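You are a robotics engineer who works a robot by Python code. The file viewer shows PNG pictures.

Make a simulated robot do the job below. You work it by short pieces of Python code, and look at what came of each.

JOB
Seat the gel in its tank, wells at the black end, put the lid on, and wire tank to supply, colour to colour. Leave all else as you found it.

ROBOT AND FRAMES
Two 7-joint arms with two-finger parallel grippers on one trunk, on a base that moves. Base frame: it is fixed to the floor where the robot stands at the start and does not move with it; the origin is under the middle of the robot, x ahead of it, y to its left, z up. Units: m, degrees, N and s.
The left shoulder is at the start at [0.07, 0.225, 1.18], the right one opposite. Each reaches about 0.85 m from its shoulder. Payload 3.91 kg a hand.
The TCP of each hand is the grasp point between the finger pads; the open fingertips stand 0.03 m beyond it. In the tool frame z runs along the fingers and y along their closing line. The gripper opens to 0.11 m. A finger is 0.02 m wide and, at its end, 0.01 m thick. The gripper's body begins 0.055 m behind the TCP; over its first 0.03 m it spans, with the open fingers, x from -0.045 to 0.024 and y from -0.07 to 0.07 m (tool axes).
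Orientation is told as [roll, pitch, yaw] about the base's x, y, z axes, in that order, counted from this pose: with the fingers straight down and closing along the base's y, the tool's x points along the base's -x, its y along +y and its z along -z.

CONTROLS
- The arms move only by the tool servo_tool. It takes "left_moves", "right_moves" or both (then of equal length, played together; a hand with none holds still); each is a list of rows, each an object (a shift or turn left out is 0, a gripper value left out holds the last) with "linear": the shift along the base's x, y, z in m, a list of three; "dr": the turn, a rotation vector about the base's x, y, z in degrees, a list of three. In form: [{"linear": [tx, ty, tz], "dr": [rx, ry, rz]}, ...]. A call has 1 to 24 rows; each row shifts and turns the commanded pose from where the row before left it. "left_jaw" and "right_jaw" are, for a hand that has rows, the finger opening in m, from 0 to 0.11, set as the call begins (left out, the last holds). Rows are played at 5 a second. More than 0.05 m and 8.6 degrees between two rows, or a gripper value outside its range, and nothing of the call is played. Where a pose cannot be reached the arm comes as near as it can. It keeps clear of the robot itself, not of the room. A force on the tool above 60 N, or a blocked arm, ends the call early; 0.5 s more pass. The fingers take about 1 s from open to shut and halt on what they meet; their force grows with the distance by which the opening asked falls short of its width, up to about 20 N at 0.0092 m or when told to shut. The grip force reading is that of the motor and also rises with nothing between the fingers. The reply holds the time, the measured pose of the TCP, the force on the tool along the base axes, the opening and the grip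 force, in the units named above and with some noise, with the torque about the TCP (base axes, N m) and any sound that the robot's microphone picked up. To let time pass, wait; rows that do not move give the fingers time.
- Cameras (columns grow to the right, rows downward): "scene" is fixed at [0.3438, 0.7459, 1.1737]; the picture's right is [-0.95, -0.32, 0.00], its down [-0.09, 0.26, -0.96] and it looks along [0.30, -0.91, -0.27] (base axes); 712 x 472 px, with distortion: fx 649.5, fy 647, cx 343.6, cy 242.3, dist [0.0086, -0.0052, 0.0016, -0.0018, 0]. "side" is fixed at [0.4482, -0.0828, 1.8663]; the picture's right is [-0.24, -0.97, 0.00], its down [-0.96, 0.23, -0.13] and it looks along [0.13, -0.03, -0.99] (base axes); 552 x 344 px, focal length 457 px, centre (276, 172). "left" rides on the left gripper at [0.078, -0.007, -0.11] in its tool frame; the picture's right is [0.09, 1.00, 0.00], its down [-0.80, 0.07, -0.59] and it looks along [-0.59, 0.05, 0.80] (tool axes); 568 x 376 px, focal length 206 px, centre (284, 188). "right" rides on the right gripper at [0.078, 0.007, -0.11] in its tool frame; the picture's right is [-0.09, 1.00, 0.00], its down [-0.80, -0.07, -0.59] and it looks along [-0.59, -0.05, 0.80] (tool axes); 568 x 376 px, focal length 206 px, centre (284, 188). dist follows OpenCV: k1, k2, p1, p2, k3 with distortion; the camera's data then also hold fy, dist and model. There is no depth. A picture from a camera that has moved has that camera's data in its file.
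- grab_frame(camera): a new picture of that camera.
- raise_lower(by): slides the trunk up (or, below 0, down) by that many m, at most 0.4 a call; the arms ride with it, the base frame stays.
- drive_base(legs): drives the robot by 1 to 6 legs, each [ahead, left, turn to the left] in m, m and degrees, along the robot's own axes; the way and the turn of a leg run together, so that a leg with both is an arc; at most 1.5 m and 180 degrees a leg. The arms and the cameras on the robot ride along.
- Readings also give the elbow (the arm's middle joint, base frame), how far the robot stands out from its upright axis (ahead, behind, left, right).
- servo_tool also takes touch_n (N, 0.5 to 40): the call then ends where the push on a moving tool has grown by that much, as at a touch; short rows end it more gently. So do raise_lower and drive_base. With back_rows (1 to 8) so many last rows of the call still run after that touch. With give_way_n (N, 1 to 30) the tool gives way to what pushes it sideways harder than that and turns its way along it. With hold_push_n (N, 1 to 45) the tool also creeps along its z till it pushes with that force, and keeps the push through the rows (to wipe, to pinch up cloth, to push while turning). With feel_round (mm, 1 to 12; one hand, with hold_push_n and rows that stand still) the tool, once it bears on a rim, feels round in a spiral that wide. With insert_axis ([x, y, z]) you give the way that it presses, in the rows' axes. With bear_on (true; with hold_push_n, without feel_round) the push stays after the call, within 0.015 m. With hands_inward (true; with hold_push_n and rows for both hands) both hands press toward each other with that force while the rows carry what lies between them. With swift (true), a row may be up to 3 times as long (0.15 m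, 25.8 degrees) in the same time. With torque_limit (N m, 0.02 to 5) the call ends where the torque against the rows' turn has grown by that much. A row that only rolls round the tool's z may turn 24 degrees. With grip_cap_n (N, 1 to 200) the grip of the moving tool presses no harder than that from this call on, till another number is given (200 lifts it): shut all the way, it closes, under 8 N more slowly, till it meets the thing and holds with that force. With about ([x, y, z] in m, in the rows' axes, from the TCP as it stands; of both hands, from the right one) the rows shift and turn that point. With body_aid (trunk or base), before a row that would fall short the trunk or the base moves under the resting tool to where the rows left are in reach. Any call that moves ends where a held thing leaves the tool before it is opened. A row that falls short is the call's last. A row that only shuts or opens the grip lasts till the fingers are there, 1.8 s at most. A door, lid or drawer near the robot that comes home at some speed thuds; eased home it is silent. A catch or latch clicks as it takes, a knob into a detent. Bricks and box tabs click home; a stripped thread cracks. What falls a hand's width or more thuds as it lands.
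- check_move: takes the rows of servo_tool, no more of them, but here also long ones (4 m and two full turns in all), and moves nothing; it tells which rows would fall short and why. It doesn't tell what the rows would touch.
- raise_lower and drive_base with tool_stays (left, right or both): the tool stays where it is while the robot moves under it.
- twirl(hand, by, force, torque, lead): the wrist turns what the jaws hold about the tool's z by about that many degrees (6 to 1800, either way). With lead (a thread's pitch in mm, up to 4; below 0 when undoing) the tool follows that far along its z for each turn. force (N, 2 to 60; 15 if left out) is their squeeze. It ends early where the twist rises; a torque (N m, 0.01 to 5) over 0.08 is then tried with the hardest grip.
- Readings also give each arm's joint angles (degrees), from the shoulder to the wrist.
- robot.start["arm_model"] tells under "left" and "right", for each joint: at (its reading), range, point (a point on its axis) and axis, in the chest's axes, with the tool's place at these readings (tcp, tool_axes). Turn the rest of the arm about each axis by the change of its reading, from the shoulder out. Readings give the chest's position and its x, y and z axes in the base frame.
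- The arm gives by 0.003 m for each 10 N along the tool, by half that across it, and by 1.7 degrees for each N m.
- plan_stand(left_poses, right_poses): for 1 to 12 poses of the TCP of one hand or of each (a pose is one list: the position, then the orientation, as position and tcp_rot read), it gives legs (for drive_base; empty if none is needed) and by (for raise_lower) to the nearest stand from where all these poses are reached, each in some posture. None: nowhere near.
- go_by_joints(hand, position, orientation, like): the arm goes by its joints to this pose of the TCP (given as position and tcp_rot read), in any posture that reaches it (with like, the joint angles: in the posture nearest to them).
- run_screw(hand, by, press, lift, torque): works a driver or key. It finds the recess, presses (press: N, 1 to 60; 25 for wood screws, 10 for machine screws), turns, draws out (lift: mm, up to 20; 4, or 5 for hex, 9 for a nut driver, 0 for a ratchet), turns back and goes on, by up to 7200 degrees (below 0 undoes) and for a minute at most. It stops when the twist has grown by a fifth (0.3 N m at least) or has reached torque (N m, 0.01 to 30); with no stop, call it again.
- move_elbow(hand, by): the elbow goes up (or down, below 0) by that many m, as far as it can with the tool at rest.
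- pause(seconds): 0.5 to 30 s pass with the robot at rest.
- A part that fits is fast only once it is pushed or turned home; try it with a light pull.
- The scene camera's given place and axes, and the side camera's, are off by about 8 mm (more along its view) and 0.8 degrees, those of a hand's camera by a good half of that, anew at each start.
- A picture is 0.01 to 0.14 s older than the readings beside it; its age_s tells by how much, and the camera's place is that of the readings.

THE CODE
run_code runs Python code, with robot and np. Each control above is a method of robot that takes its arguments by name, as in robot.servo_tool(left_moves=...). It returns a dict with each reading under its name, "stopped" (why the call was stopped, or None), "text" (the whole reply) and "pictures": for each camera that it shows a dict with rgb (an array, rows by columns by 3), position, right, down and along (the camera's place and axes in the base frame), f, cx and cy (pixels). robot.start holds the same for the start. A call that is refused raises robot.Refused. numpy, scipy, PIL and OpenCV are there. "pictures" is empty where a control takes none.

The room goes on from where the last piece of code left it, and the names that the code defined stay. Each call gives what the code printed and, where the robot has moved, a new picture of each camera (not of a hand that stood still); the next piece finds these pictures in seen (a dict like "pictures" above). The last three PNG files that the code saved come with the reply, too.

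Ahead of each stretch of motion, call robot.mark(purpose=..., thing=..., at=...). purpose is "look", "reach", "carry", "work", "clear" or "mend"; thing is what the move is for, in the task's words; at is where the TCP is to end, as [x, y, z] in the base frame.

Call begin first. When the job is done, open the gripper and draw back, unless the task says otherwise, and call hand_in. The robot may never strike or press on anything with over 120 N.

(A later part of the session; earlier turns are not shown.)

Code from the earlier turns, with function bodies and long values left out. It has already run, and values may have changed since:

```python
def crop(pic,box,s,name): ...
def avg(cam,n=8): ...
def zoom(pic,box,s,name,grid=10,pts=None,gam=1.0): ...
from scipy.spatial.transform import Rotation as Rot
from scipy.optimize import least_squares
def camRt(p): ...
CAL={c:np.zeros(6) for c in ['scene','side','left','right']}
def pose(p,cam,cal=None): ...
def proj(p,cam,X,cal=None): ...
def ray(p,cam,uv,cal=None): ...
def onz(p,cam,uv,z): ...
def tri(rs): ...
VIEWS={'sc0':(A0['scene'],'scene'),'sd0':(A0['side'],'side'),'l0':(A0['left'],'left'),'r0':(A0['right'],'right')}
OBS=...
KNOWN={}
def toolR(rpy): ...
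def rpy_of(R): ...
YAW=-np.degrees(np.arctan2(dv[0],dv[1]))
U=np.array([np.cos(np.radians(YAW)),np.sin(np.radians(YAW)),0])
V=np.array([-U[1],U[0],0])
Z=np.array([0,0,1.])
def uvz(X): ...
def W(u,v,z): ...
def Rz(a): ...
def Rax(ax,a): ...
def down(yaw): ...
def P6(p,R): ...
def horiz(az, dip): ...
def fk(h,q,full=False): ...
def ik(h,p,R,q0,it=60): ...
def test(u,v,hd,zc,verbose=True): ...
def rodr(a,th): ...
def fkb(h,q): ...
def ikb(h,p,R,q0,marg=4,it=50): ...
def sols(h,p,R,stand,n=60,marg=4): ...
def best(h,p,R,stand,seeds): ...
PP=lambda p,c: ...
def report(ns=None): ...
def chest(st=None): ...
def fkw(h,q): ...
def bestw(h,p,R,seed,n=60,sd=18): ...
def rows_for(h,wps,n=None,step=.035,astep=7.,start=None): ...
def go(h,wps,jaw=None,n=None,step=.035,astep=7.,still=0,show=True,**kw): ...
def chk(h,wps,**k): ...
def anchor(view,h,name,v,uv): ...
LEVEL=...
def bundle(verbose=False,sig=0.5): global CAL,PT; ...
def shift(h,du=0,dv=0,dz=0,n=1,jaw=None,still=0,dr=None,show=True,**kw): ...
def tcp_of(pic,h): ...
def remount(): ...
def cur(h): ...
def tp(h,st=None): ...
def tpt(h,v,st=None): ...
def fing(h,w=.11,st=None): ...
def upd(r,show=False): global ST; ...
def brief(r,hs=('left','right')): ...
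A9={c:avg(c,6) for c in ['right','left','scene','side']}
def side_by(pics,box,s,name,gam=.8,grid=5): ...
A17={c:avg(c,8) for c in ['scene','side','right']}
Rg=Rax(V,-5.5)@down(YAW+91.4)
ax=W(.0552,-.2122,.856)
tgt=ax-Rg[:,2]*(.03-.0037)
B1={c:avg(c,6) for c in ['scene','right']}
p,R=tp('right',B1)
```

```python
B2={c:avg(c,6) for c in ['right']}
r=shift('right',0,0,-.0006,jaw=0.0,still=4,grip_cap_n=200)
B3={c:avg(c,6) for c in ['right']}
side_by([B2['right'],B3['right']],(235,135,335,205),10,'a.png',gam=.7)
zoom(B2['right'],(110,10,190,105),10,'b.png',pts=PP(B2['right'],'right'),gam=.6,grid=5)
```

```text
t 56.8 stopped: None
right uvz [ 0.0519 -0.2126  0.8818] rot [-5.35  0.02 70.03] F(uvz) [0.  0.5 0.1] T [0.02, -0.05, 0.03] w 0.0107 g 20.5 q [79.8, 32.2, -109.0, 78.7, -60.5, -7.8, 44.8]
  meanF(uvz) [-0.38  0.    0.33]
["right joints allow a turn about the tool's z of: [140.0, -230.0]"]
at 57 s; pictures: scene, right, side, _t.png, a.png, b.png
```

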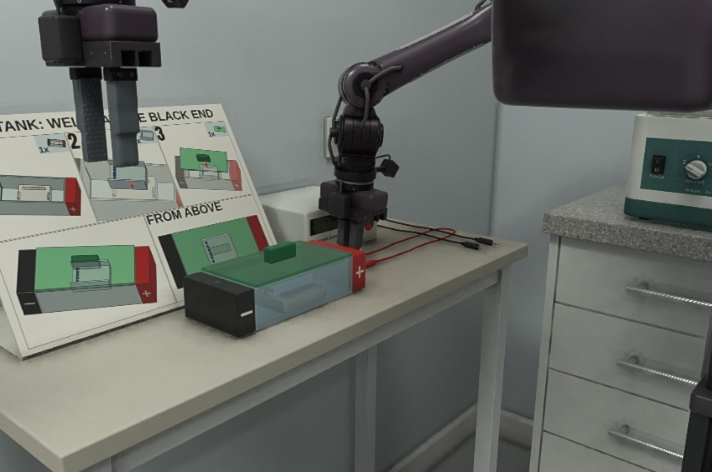

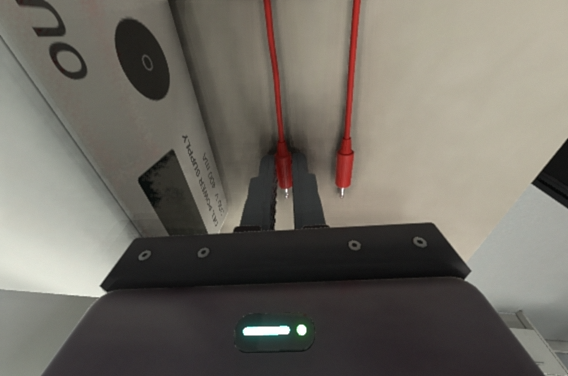

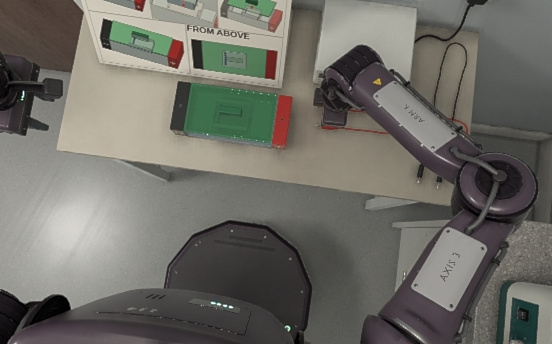

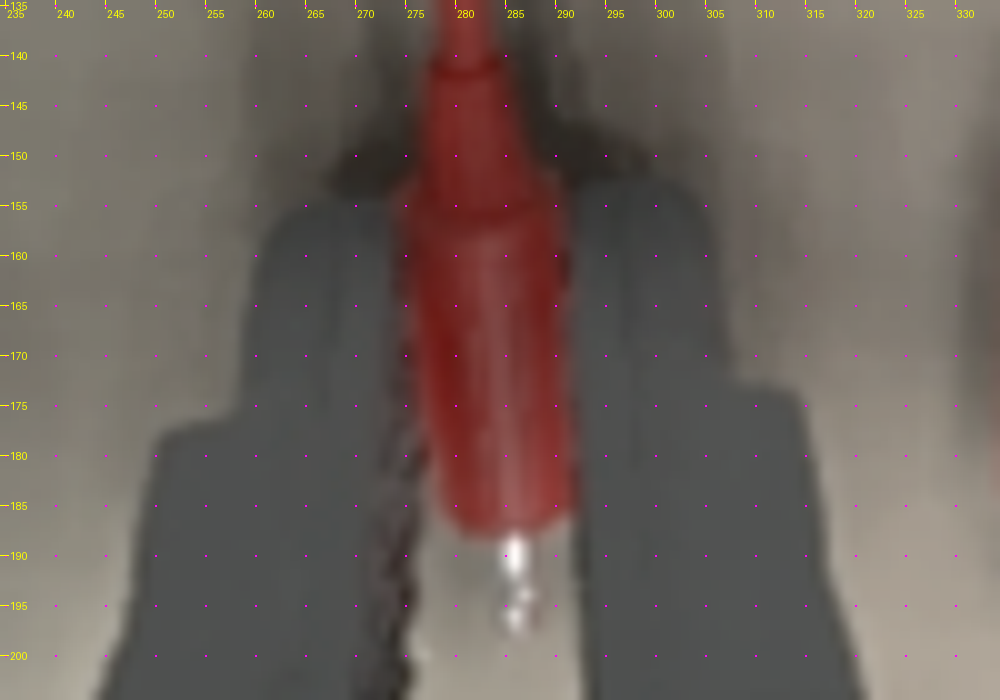

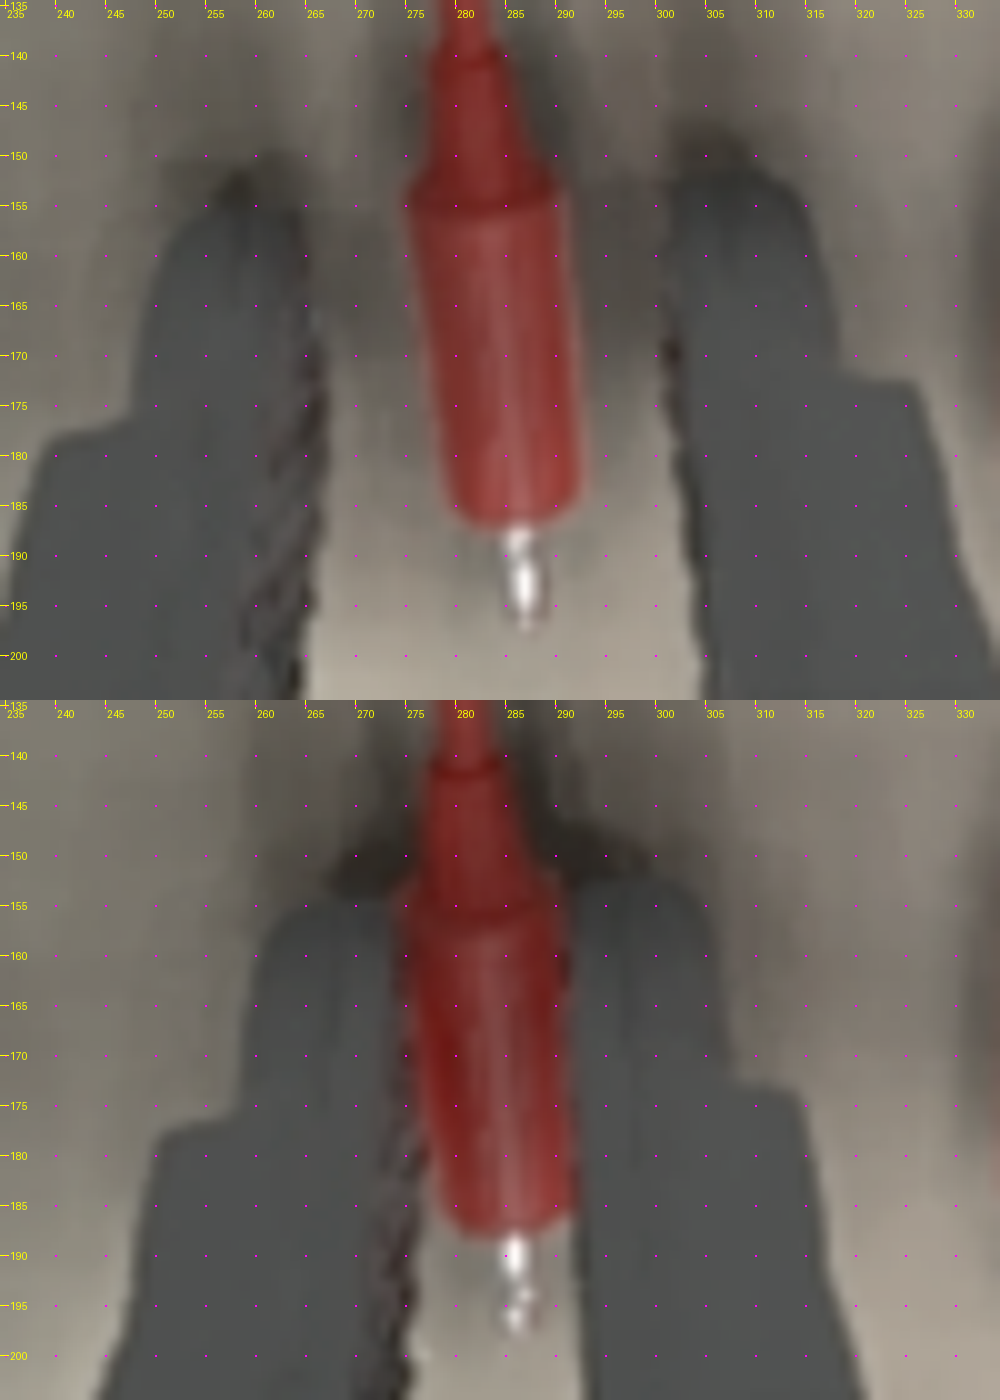

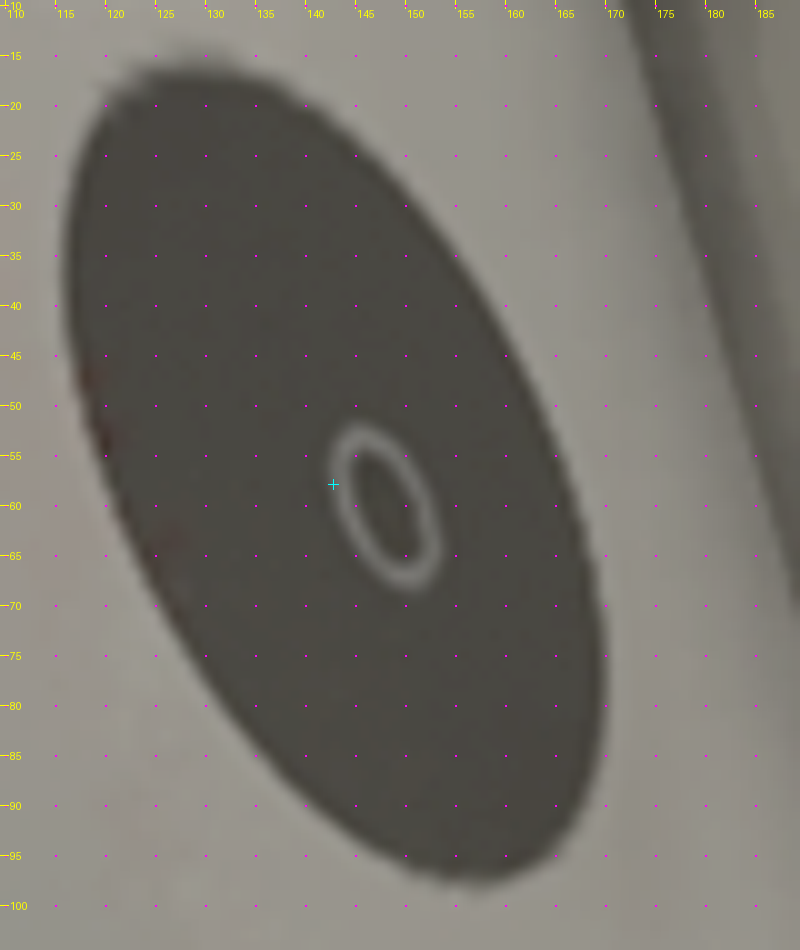

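```python
VOFF={}
def vpic(v,off=None):
    p,c=VIEWS[v]; o=VOFF.get(v) if off is None else off
    if o is None: return p,c
    q=dict(p); q['position']=p['position']+o; return q,c
from scipy.sparse import lil_matrix
def bundle(sig=0.5):
    global CAL,PT
    names=sorted({n for v in OBS.values() for n in v if sum(n in w for w in OBS.values())>=2 and n not in KNOWN})
    cams=list(CAL); hv=[v for v in OBS if VIEWS[v][1] in('left','right')]
    X0=np.array([tri([ray(*VIEWS[v],OBS[v][n]) for v in OBS if n in OBS[v]]) for n in names]); k0=24+3*len(hv)
    def res(x,det=False):
        cal={c:x[6*i:6*i+6] for i,c in enumerate(cams)}; off=dict(zip(hv,x[24:k0].reshape(-1,3)))
        X=dict(zip(names,x[k0:].reshape(-1,3))); X.update(KNOWN)
        r=[];D={}
        for v,o in OBS.items():
            ns=[n for n in o if n in X]
            if not ns: continue
            Xs=np.array([X[n]-(off[v] if v in off and n not in KNOWN else 0) for n in ns])
            e=proj(*VIEWS[v],Xs,cal)-np.array([o[n] for n in ns]); w=np.array([.5 if (n in KNOWN and v not in off) else 1 for n in ns])
            r.append((e*w[:,None]).ravel()/sig); D[v]=dict(zip(ns,e))
        for c in cams:
            k=1 if c in('scene','side') else .55
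            r.append(cal[c]/(k*np.array([.005,.005,.008,.008,.008,.008])))
        r.append(x[24:k0]/.0008)
        r.append(np.array([(X[a][2]-X[b][2])/.0003 for a,b in LEVEL]+[(X['rf'][2]-.856)/.0004,(X['sockB'][2]-.9102)/.0006]))
        return (cal,X,D,off) if det else np.concatenate(r)
    s=least_squares(res,np.concatenate([np.concatenate([CAL[c] for c in cams]),np.zeros(3*len(hv)),X0.ravel()]),loss='soft_l1',f_scale=2,x_scale=.01,max_nfev=25)
    CAL,PT,D,off=res(s.x,True); VOFF.update(off)
    return D
VIEWS['rb2']=(B2['right'],'right');OBS['rb2']=dict(supB=(148,60.2),rf=(287,197.6))
OBS['rb1']=dict(rf=(286.2,191.7),supB=(157,60.3)); OBS['r9'].update(rf=(286.4,155.3),rn=(327.6,152.7));OBS['r17'].update(rf=(286.4,155.3),rn=(327.6,152.7))
zoom(B1['right'],(140,40,175,80),12,'a.png',grid=5,gam=.6)
D=bundle(); report(['supB','supR','sockB','sockR','rf','rn','Sfl','Sfr','Sbr','Atip','Btip']); print({k:(v*1000).round(1).tolist() for k,v in VOFF.items()})
p,R=tp('right',B3)
print(np.array([(onz(B3['right'],'right',uv,p[2]-.0257)-p)@R for uv in[(286.3,198.5),(285.2,184.5),(282.3,154.7)]]))
```

```text
scene [ 2.8 -1.5  4.2] [ 0.56 -0.44 -0.21]
side [-2.6  1.5  1.2] [-0.51  0.29  0.01]
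left [-1.1 -0.2  9.1] [-0.06 -0.22 -0.31]
right [-0.  -3.1 -0.8] [-0.16 -0.08 -0.36]
supB [ 0.1069 -0.2882  0.8907] {}
supR [ 0.1068 -0.3382  0.8907] {}
sockB [-0.0008  0.1095  0.9104] {}
sockR [-0.0009 -0.1103  0.9105] {}
rf [ 0.0539 -0.1837  0.8562] {'l0': [1.0, 0.5]}
rn [ 0.0094 -0.186   0.8562] {'sd0': [0.7, -0.2]}
Sfl [ 0.1088 -0.1673  0.934 ] {}
Sfr [ 0.1092 -0.3642  0.9367] {}
Sbr [ 0.2747 -0.3624  0.9375] {}
Atip [-0.0887 -0.4277  0.8562] {}
Btip [-0.0932 -0.4719  0.8561] {}
{'l0': [0.4, 0.5, 0.8], 'r0': [-1.0, -0.6, 0.3], 'l1': [0.4, 0.3, -0.4], 'r1': [0.4, -1.0, -0.4], 'r2': [-0.1, 0.4, 0.2], 'l2': [-0.0, -0.4, -0.4], 'r3': [0.1, 1.3, -0.5], 'r5': [-0.1, 0.2, 0.1], 'r6': [0.5, -0.4, -0.3], 'r8': [0.7, 0.1, -0.6], 'r9': [0.9, 0.5, -0.1], 'r17': [-0.6, 0.1, -0.7], 'rb1': [-0.5, 0.1, -0.7], 'rb2': [0.4, -0.6, -0.3]}
[[-0.0299  0.      0.0258]
 [-0.0152  0.0003  0.0258]
 [ 0.0116  0.0003  0.0258]]
at 57 s; pictures: a.png
```

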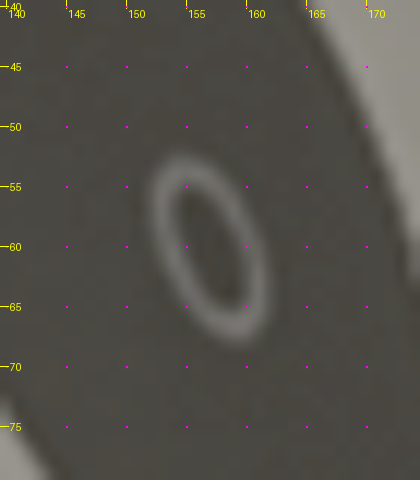

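```python
TIP=np.array([-.030,0,.0258])
def tcp_for(tip,R,T=None): return np.array(tip)-R@(TIP if T is None else T)
Rs=down(YAW)
goal=tcp_for(PT['supR']-.010*U,Rs)
robot.mark(purpose='carry',thing='red lead, plug for the supply',at=tcp_for(PT['supR']+.0145*U,Rs).tolist())
wps=[(W(.052,-.216,.905),Rax(V,-4.5)@down(YAW+82)),(W(.052,-.262,.927),Rax(V,-1)@down(YAW+38)),(W(.058,-.325,.920),down(YAW+4)),(goal,Rs)]
chk('right',wps,step=.016,astep=7)
r=go('right',wps,step=.016,astep=7,still=1)
B4={c:avg(c,8) for c in ['right','scene']}
p,R=tp('right',B4)
zoom(B4['right'],(245,135,325,230),12,'a.png',grid=5,gam=.7,pts=proj(B4['right'],'right',np.array([PT['supR'],p+R@TIP])))
zoom(B4['scene'],(345,195,405,245),18,'b.png',grid=5,gam=.7,pts=proj(B4['scene'],'scene',np.array([PT['supR'],p+R@TIP])))
```

```text
15 every row is in reach
t 60.6 stopped: None
right uvz [ 0.0673 -0.3411  0.9168] rot [ -0.21   0.39 -21.99] F(uvz) [-0.1 -0.   0.5] T [-0.04, 0.01, 0.0] w 0.0107 g 20.4 q [75.1, 43.2, -92.6, 68.5, -74.3, -5.6, 114.8]
["right joints allow a turn about the tool's z of: [60.0, -310.0]"]
at 61 s; pictures: scene, right, side, a.png, b.png
```

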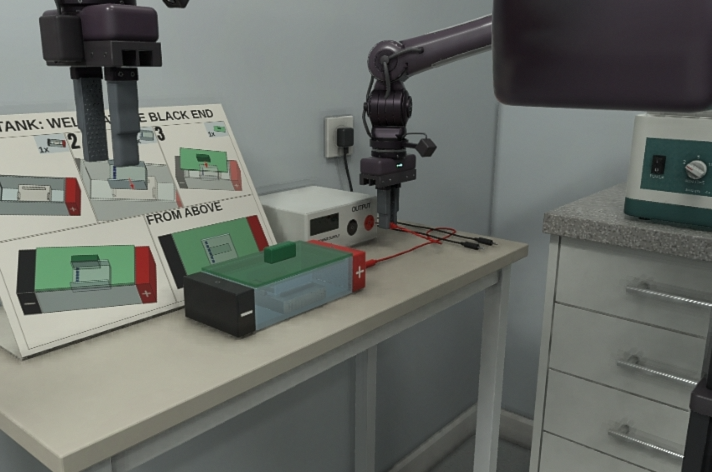

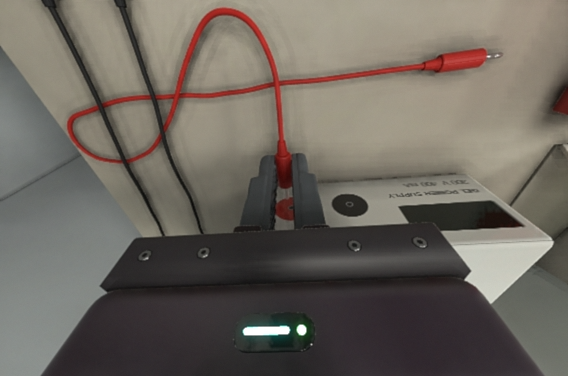

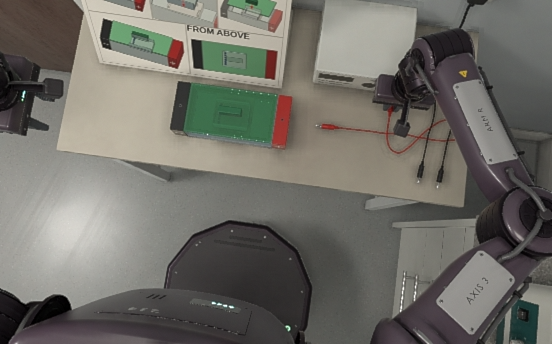

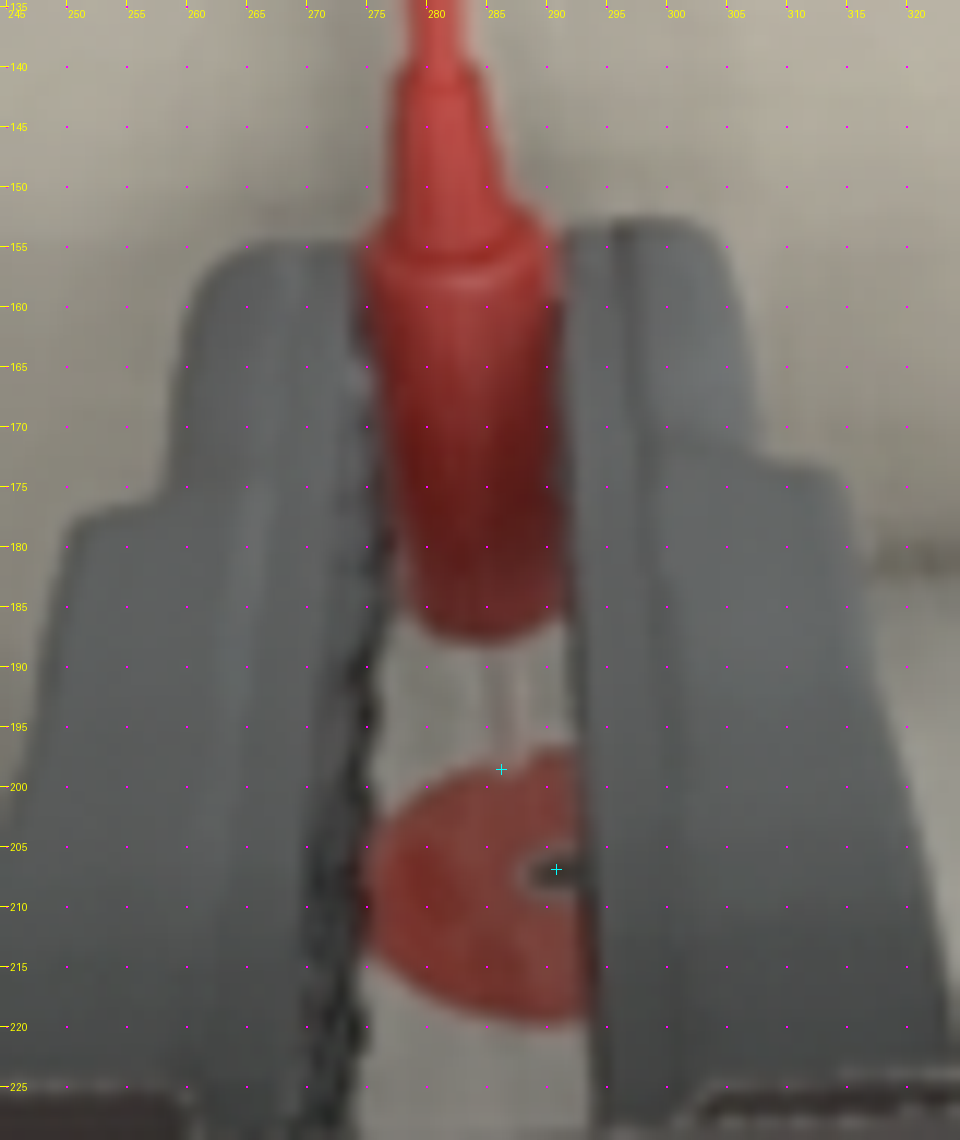

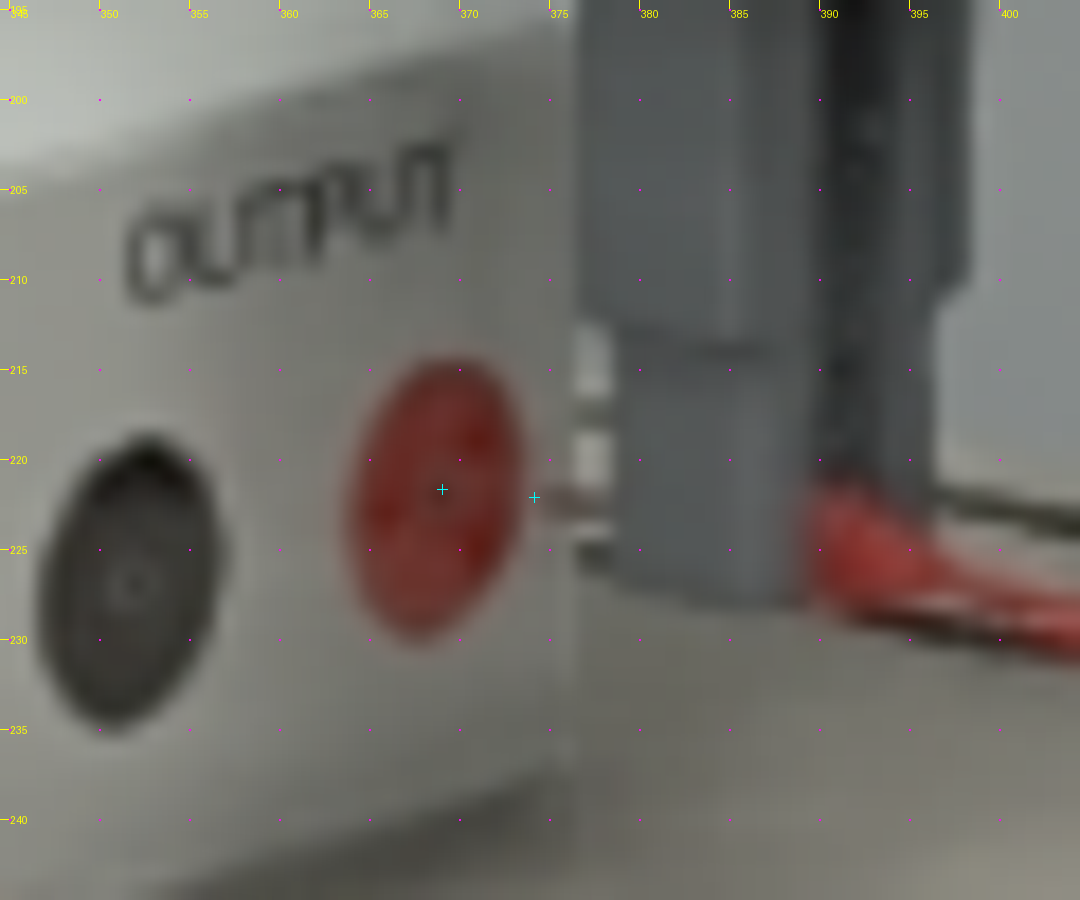

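```python
def tipmove(du,dv,dz,Rt=None,T=None,h='right',n=2,still=1,**kw):
    p,R=cur(h); T=TIP if T is None else T; Rt=R if Rt is None else Rt
    p2=p+R@T+du*U+dv*V+dz*Z-Rt@T
    dr=np.degrees(Rot.from_matrix(Rt@R.T).as_rotvec())
    rows=[dict(linear=((p2-p)/n).tolist(),dr=(dr/n).tolist())]*n+[dict(linear=[0,0,0])]*still
    r=upd(robot.servo_tool(**{h+'_moves':rows},**kw)); brief(r,[h]); return r
def onplane(pic,cam,uv,P0,n):
    t,d=ray(pic,cam,uv); return t+d*((P0-t)@n)/(d@n)
p,R=tp('right',B4); print('tip',uvz(p+R@TIP),'sock',uvz(onplane(B4['right'],'right',(291.2,207.2),PT['supR'],U)))
r=tipmove(.0065,.0034,0.0001,Rs)
B5={c:avg(c,8) for c in ['right','scene']}
p,R=tp('right',B5); print('tip',uvz(p+R@TIP))
zoom(B5['right'],(265,175,305,220),24,'a.png',grid=5,gam=.6,pts=proj(B5['right'],'right',np.array([PT['supR'],p+R@TIP,p+R@(TIP-[.003,0,0])])))
zoom(B5['scene'],(355,208,395,238),26,'b.png',grid=5,gam=.6,pts=proj(B5['scene'],'scene',np.array([PT['supR'],p+R@TIP])))
```

```text
tip [ 0.0971 -0.3414  0.8907] sock [ 0.1068 -0.3379  0.8911]
t 61.4 stopped: None
right uvz [ 0.0727 -0.3358  0.9164] rot [ -0.05   0.1  -21.46] F(uvz) [-0.7  0.2 -0.4] T [0.02, 0.01, -0.03] w 0.0107 g 20.0 q [75.1, 41.9, -92.6, 66.7, -73.8, -5.2, 113.9]
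["right joints allow a turn about the tool's z of: [60.0, -310.0]"]
tip [ 0.1027 -0.3357  0.8906]
at 61 s; pictures: scene, right, side, a.png, b.png
```

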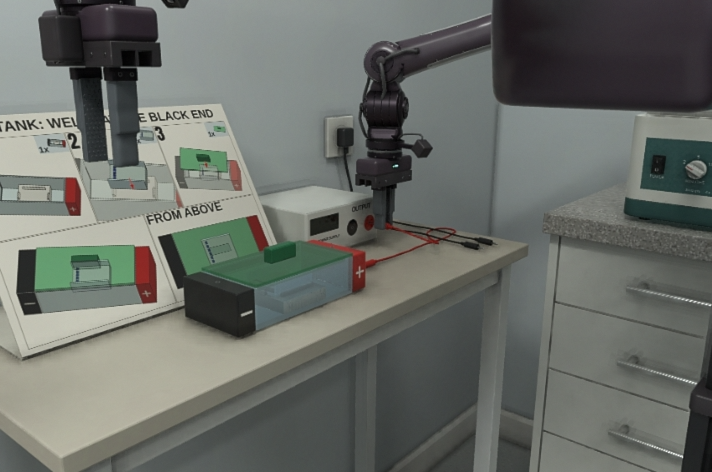

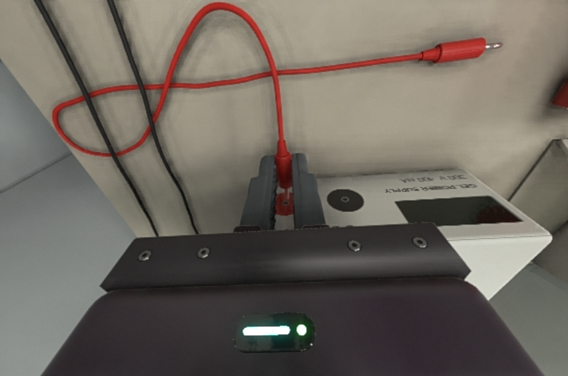

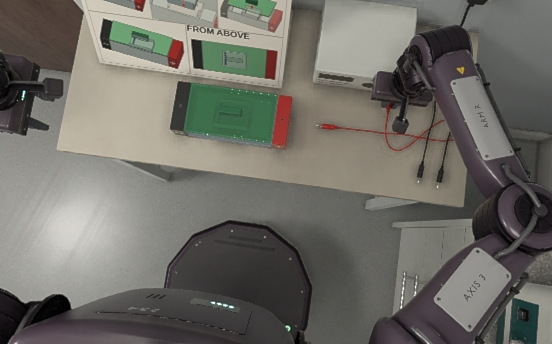

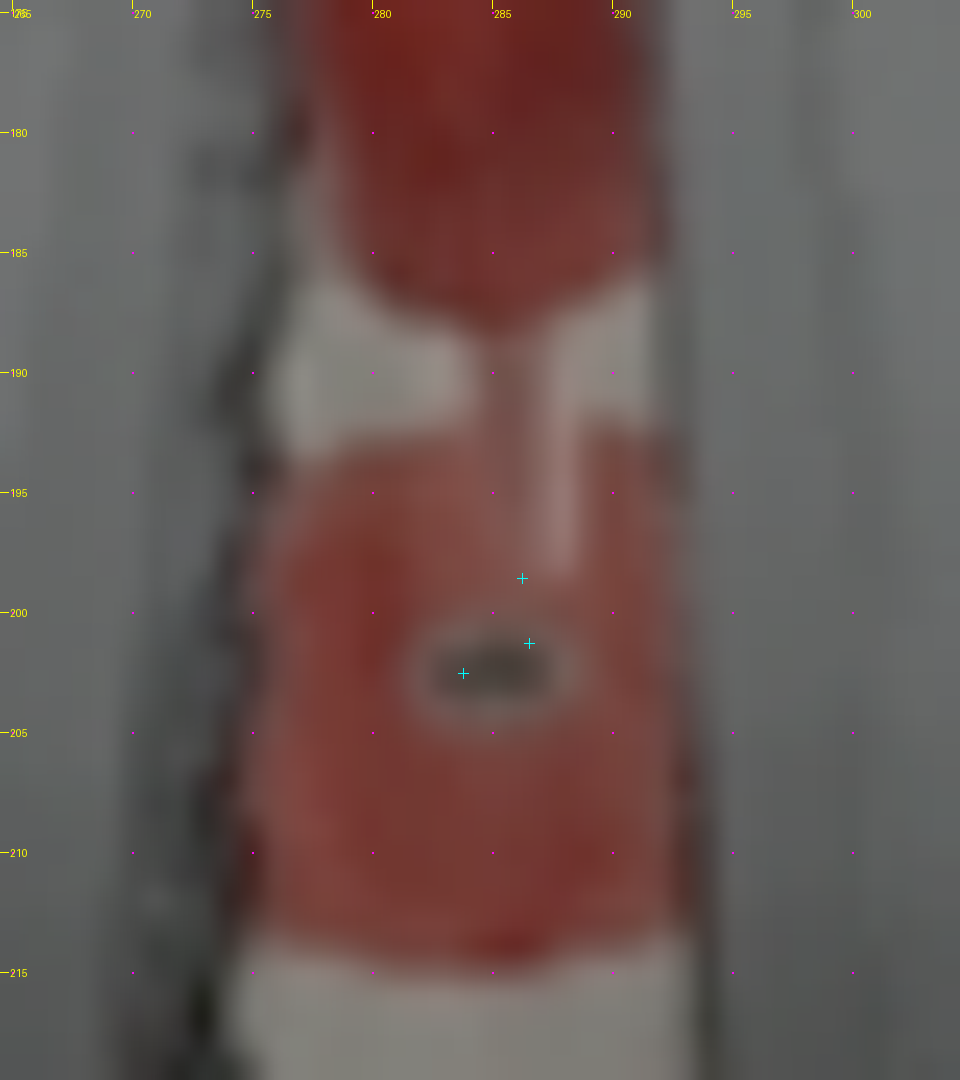

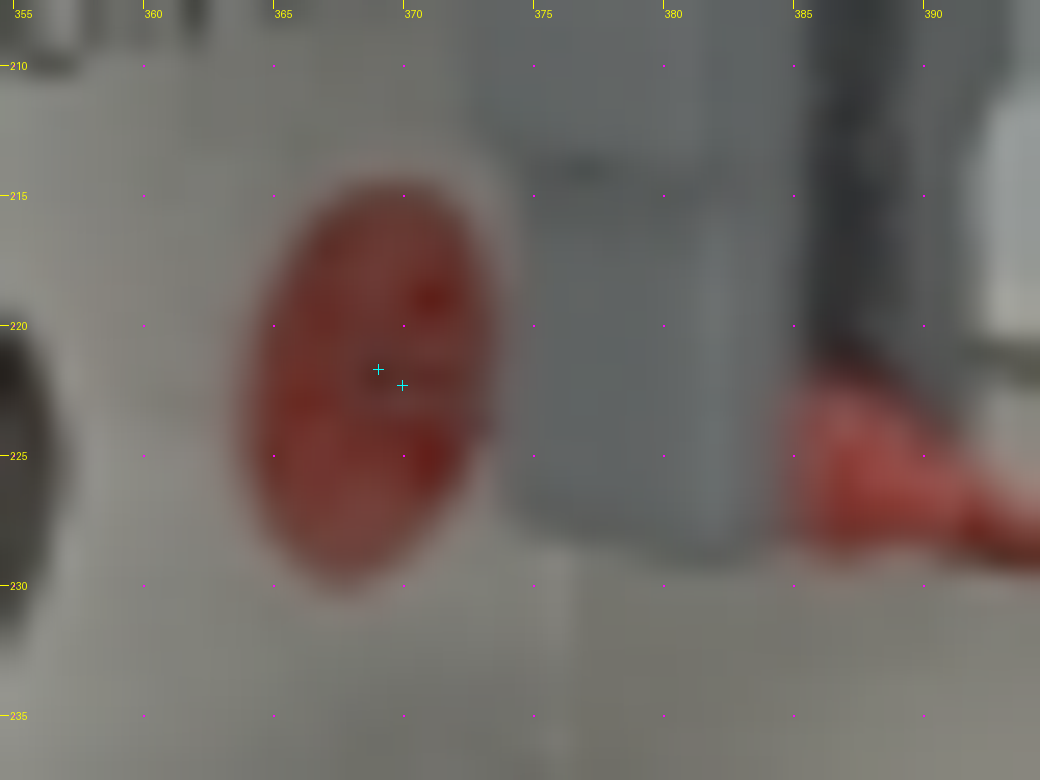

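```python
robot.mark(purpose='work',thing='red lead, plug for the supply',at=tcp_for(PT['supR']+.0145*U,Rs).tolist())
rows=[dict(linear=(.001*U-.0011*V).tolist())]+[dict(linear=(.002*U).tolist())]*9
r=upd(robot.servo_tool(right_moves=rows,touch_n=6)); brief(r,['right'])
B6={c:avg(c,8) for c in ['right','scene']}
p,R=tp('right',B6); print('tip',uvz(p+R@TIP))
zoom(B6['right'],(255,145,315,220),14,'a.png',grid=5,gam=.6,pts=proj(B6['right'],'right',np.array([PT['supR'],p+R@TIP])))
zoom(B6['scene'],(345,205,395,240),22,'b.png',grid=5,gam=.6)
```

```text
t 63.8 stopped: stopped in row 9 (right hand): the force on the tool changed by as much as was asked; the commanded pose now lies on the row's line, as far along as the tool got
right uvz [ 0.0866 -0.3388  0.9158] rot [ -0.1    0.36 -21.34] F(uvz) [-2.2  0.2  1.6] T [0.01, 0.02, 0.01] w 0.0107 g 20.0 q [75.6, 38.9, -92.9, 61.0, -74.2, -4.0, 111.3]
["right joints allow a turn about the tool's z of: [70.0, -310.0]", "stopped in row 9 (right hand): the force on the tool changed by as much as was asked; the commanded pose now lies on the row's line, as far along as the tool got"]
tip [ 0.1165 -0.3388  0.8898]
at 64 s; pictures: scene, right, side, a.png, b.png
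```

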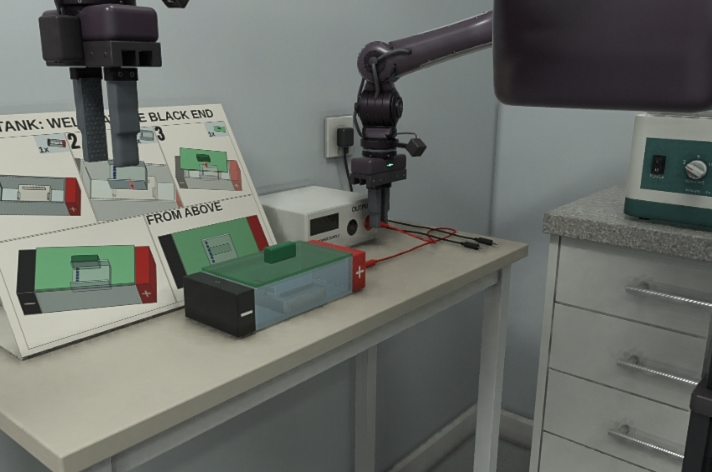

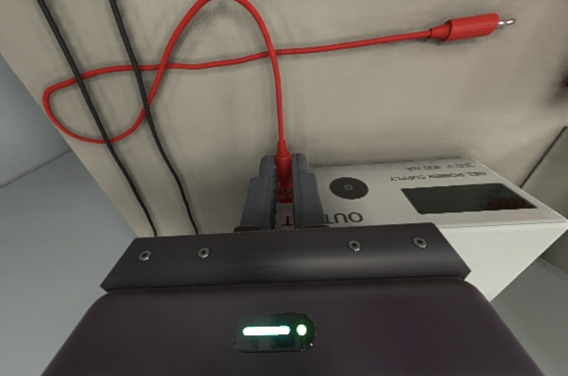

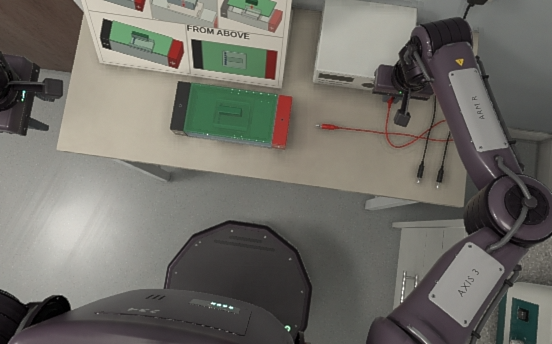

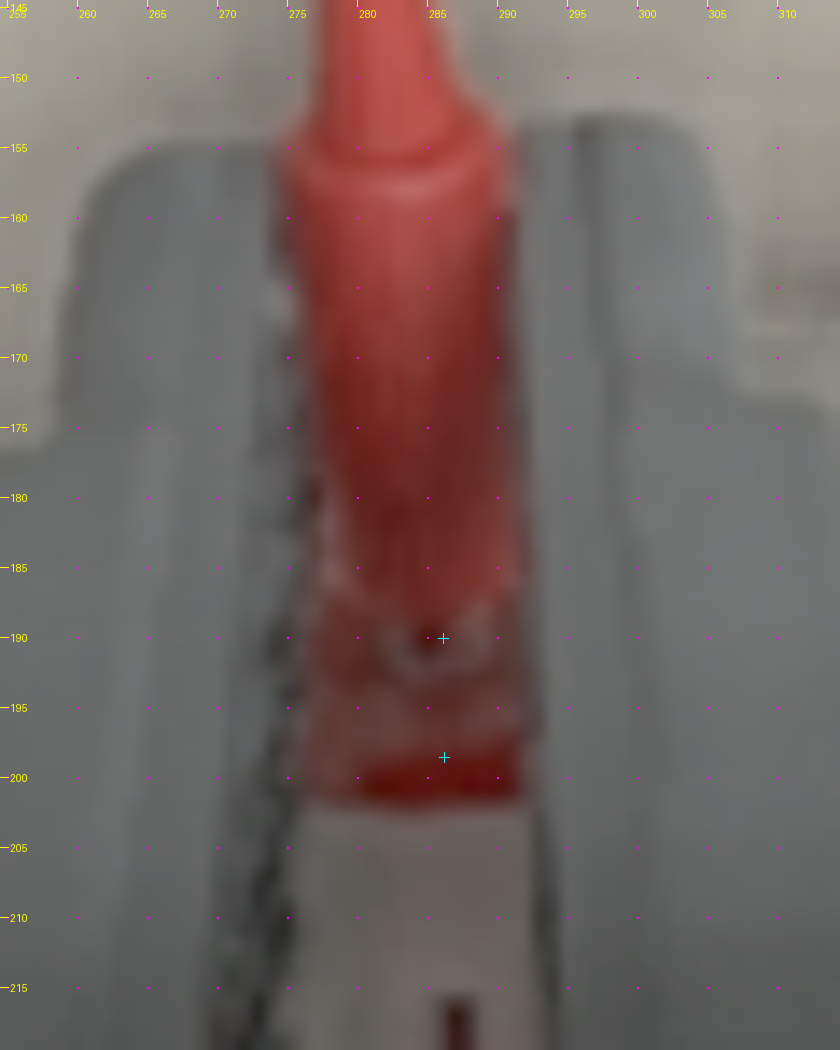

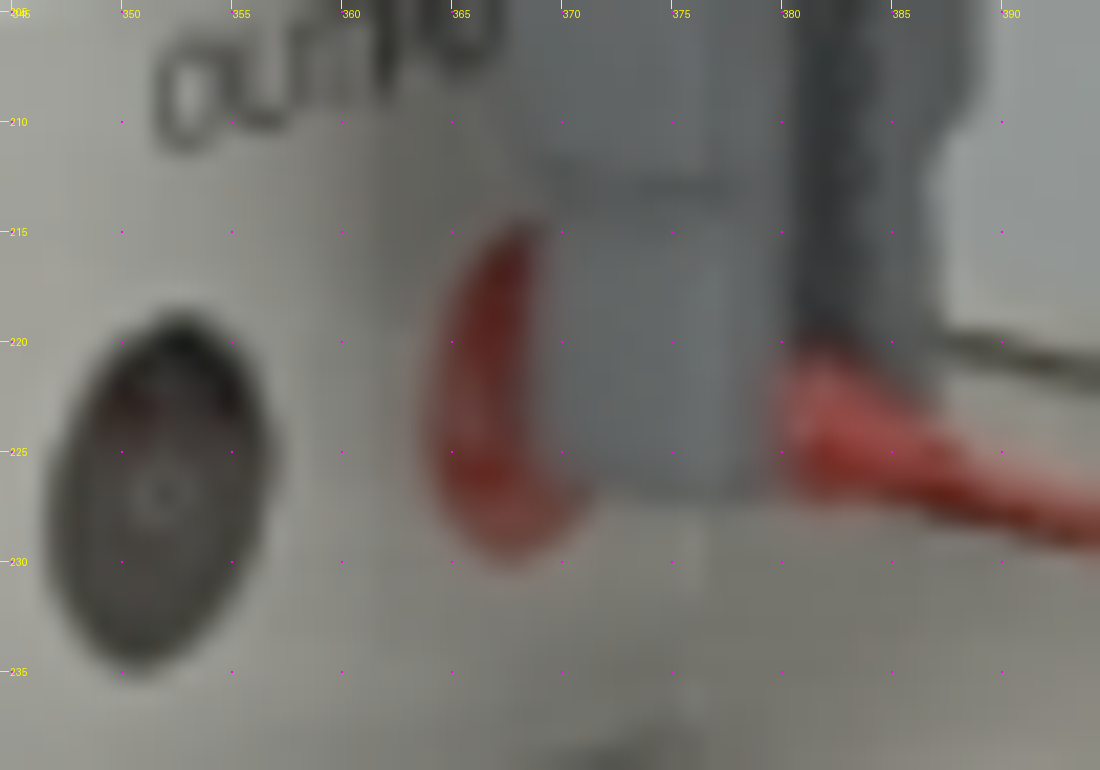

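```python
rows=[dict(linear=(.0015*U+.0004*Z).tolist())]+[dict(linear=(.0015*U).tolist())]*6
r=upd(robot.servo_tool(right_moves=rows,touch_n=15)); brief(r,['right'])
B7={c:avg(c,8) for c in ['right','scene']}
p,R=tp('right',B7); print('tip',uvz(p+R@TIP))
zoom(B7['right'],(255,145,375,220),11,'a.png',grid=5,gam=.6,pts=proj(B7['right'],'right',np.array([PT['supR'],PT['supB'],p+R@TIP])))
zoom(B7['scene'],(345,205,395,240),22,'b.png',grid=5,gam=.6)
```

```text
t 65.3 stopped: None
right uvz [ 0.0917 -0.3374  0.9145] rot [ -0.24   0.43 -21.37] F(uvz) [-10.2   0.9   1.4] T [0.11, 0.16, 0.02] w 0.0107 g 20.0 q [75.7, 37.2, -93.1, 58.1, -74.3, -3.5, 110.3]
["right joints allow a turn about the tool's z of: [70.0, -310.0]", 'heard: snap']
tip [ 0.1215 -0.3374  0.8885]
at 65 s; pictures: scene, right, side, a.png, b.png
```

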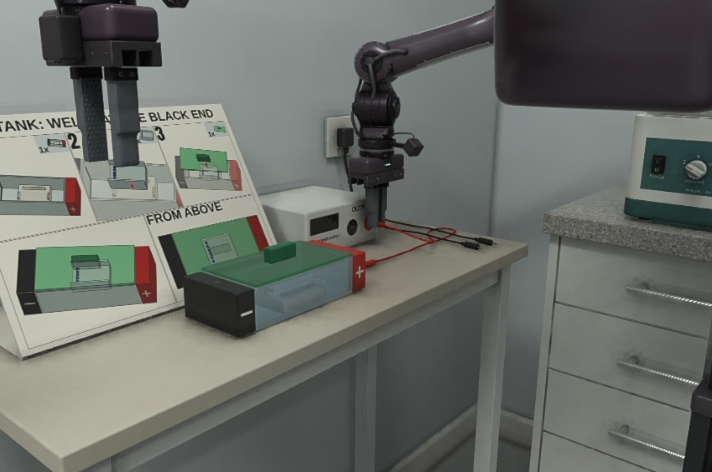

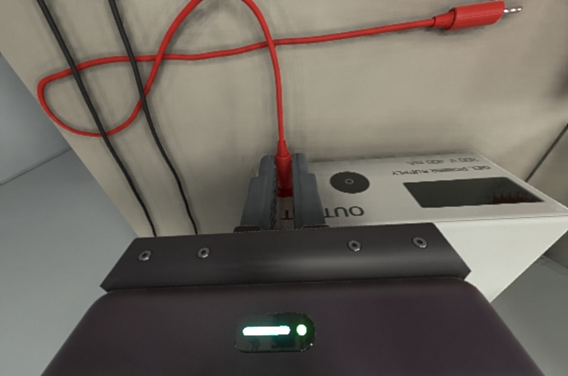

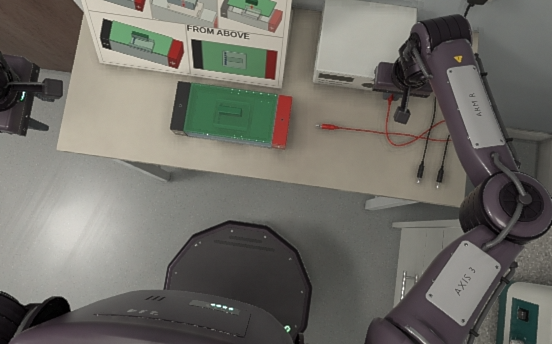

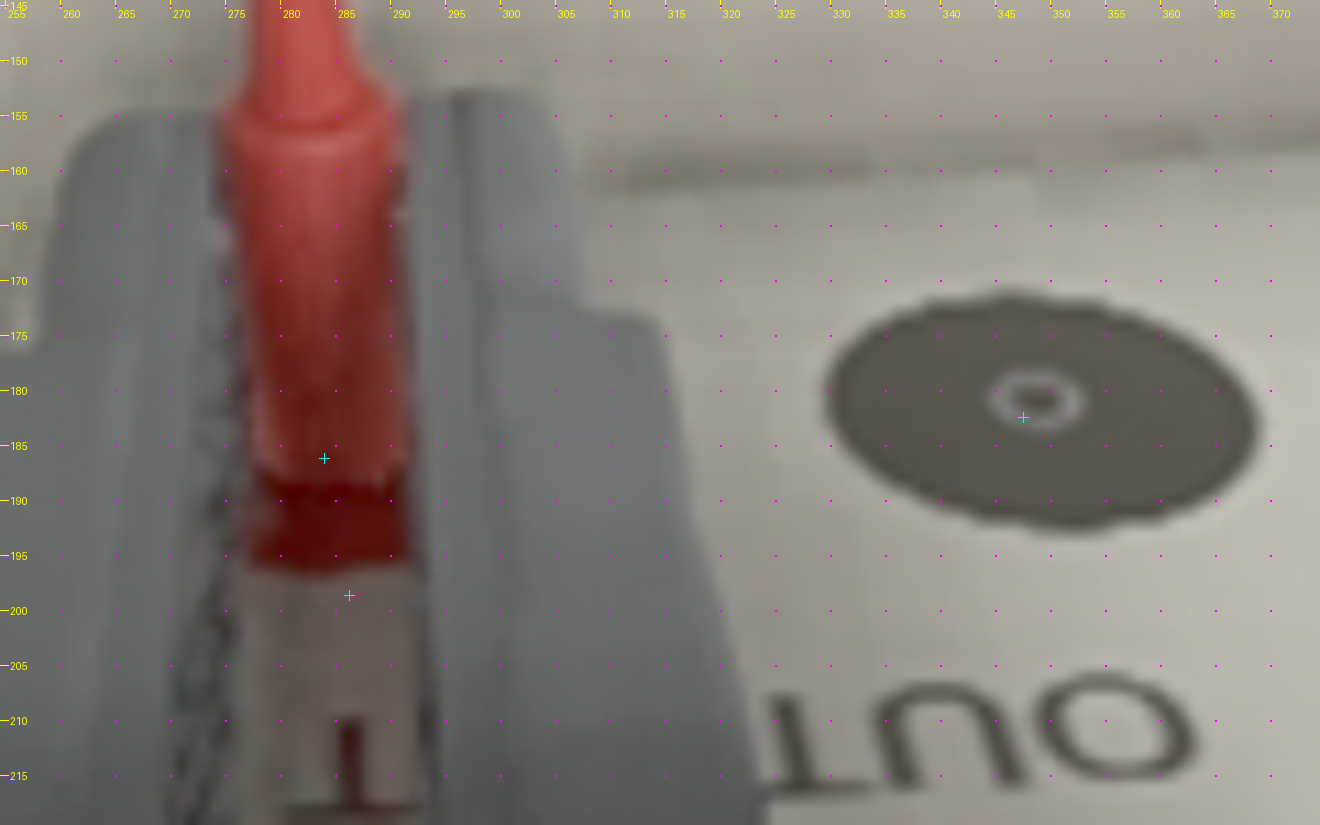

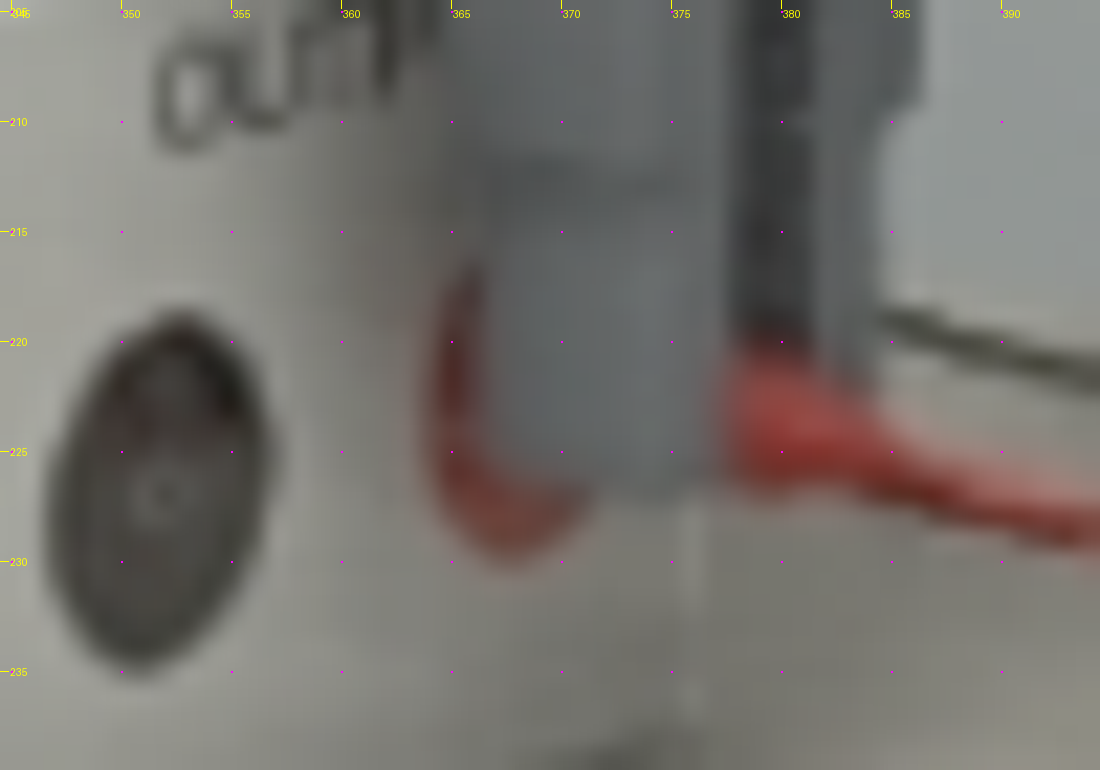

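```python
r=shift('right',-.0065,0,0,n=3,still=3)
B8={c:avg(c,6) for c in ['right']}
zoom(B8['right'],(255,145,375,220),11,'a.png',grid=5,gam=.6)
```

```text
t 66.6 stopped: None
right uvz [ 0.0912 -0.3381  0.9173] rot [ -0.3   -0.25 -21.48] F(uvz) [ 1.  -2.2 -1.3] T [-0.08, 0.03, -0.04] w 0.0107 g 20.3 q [75.5, 38.6, -92.6, 60.6, -73.8, -4.5, 111.3]
  meanF(uvz) [ 0.78 -2.28 -0.64]
["right joints allow a turn about the tool's z of: [70.0, -310.0]"]
at 67 s; pictures: scene, side, a.png
```

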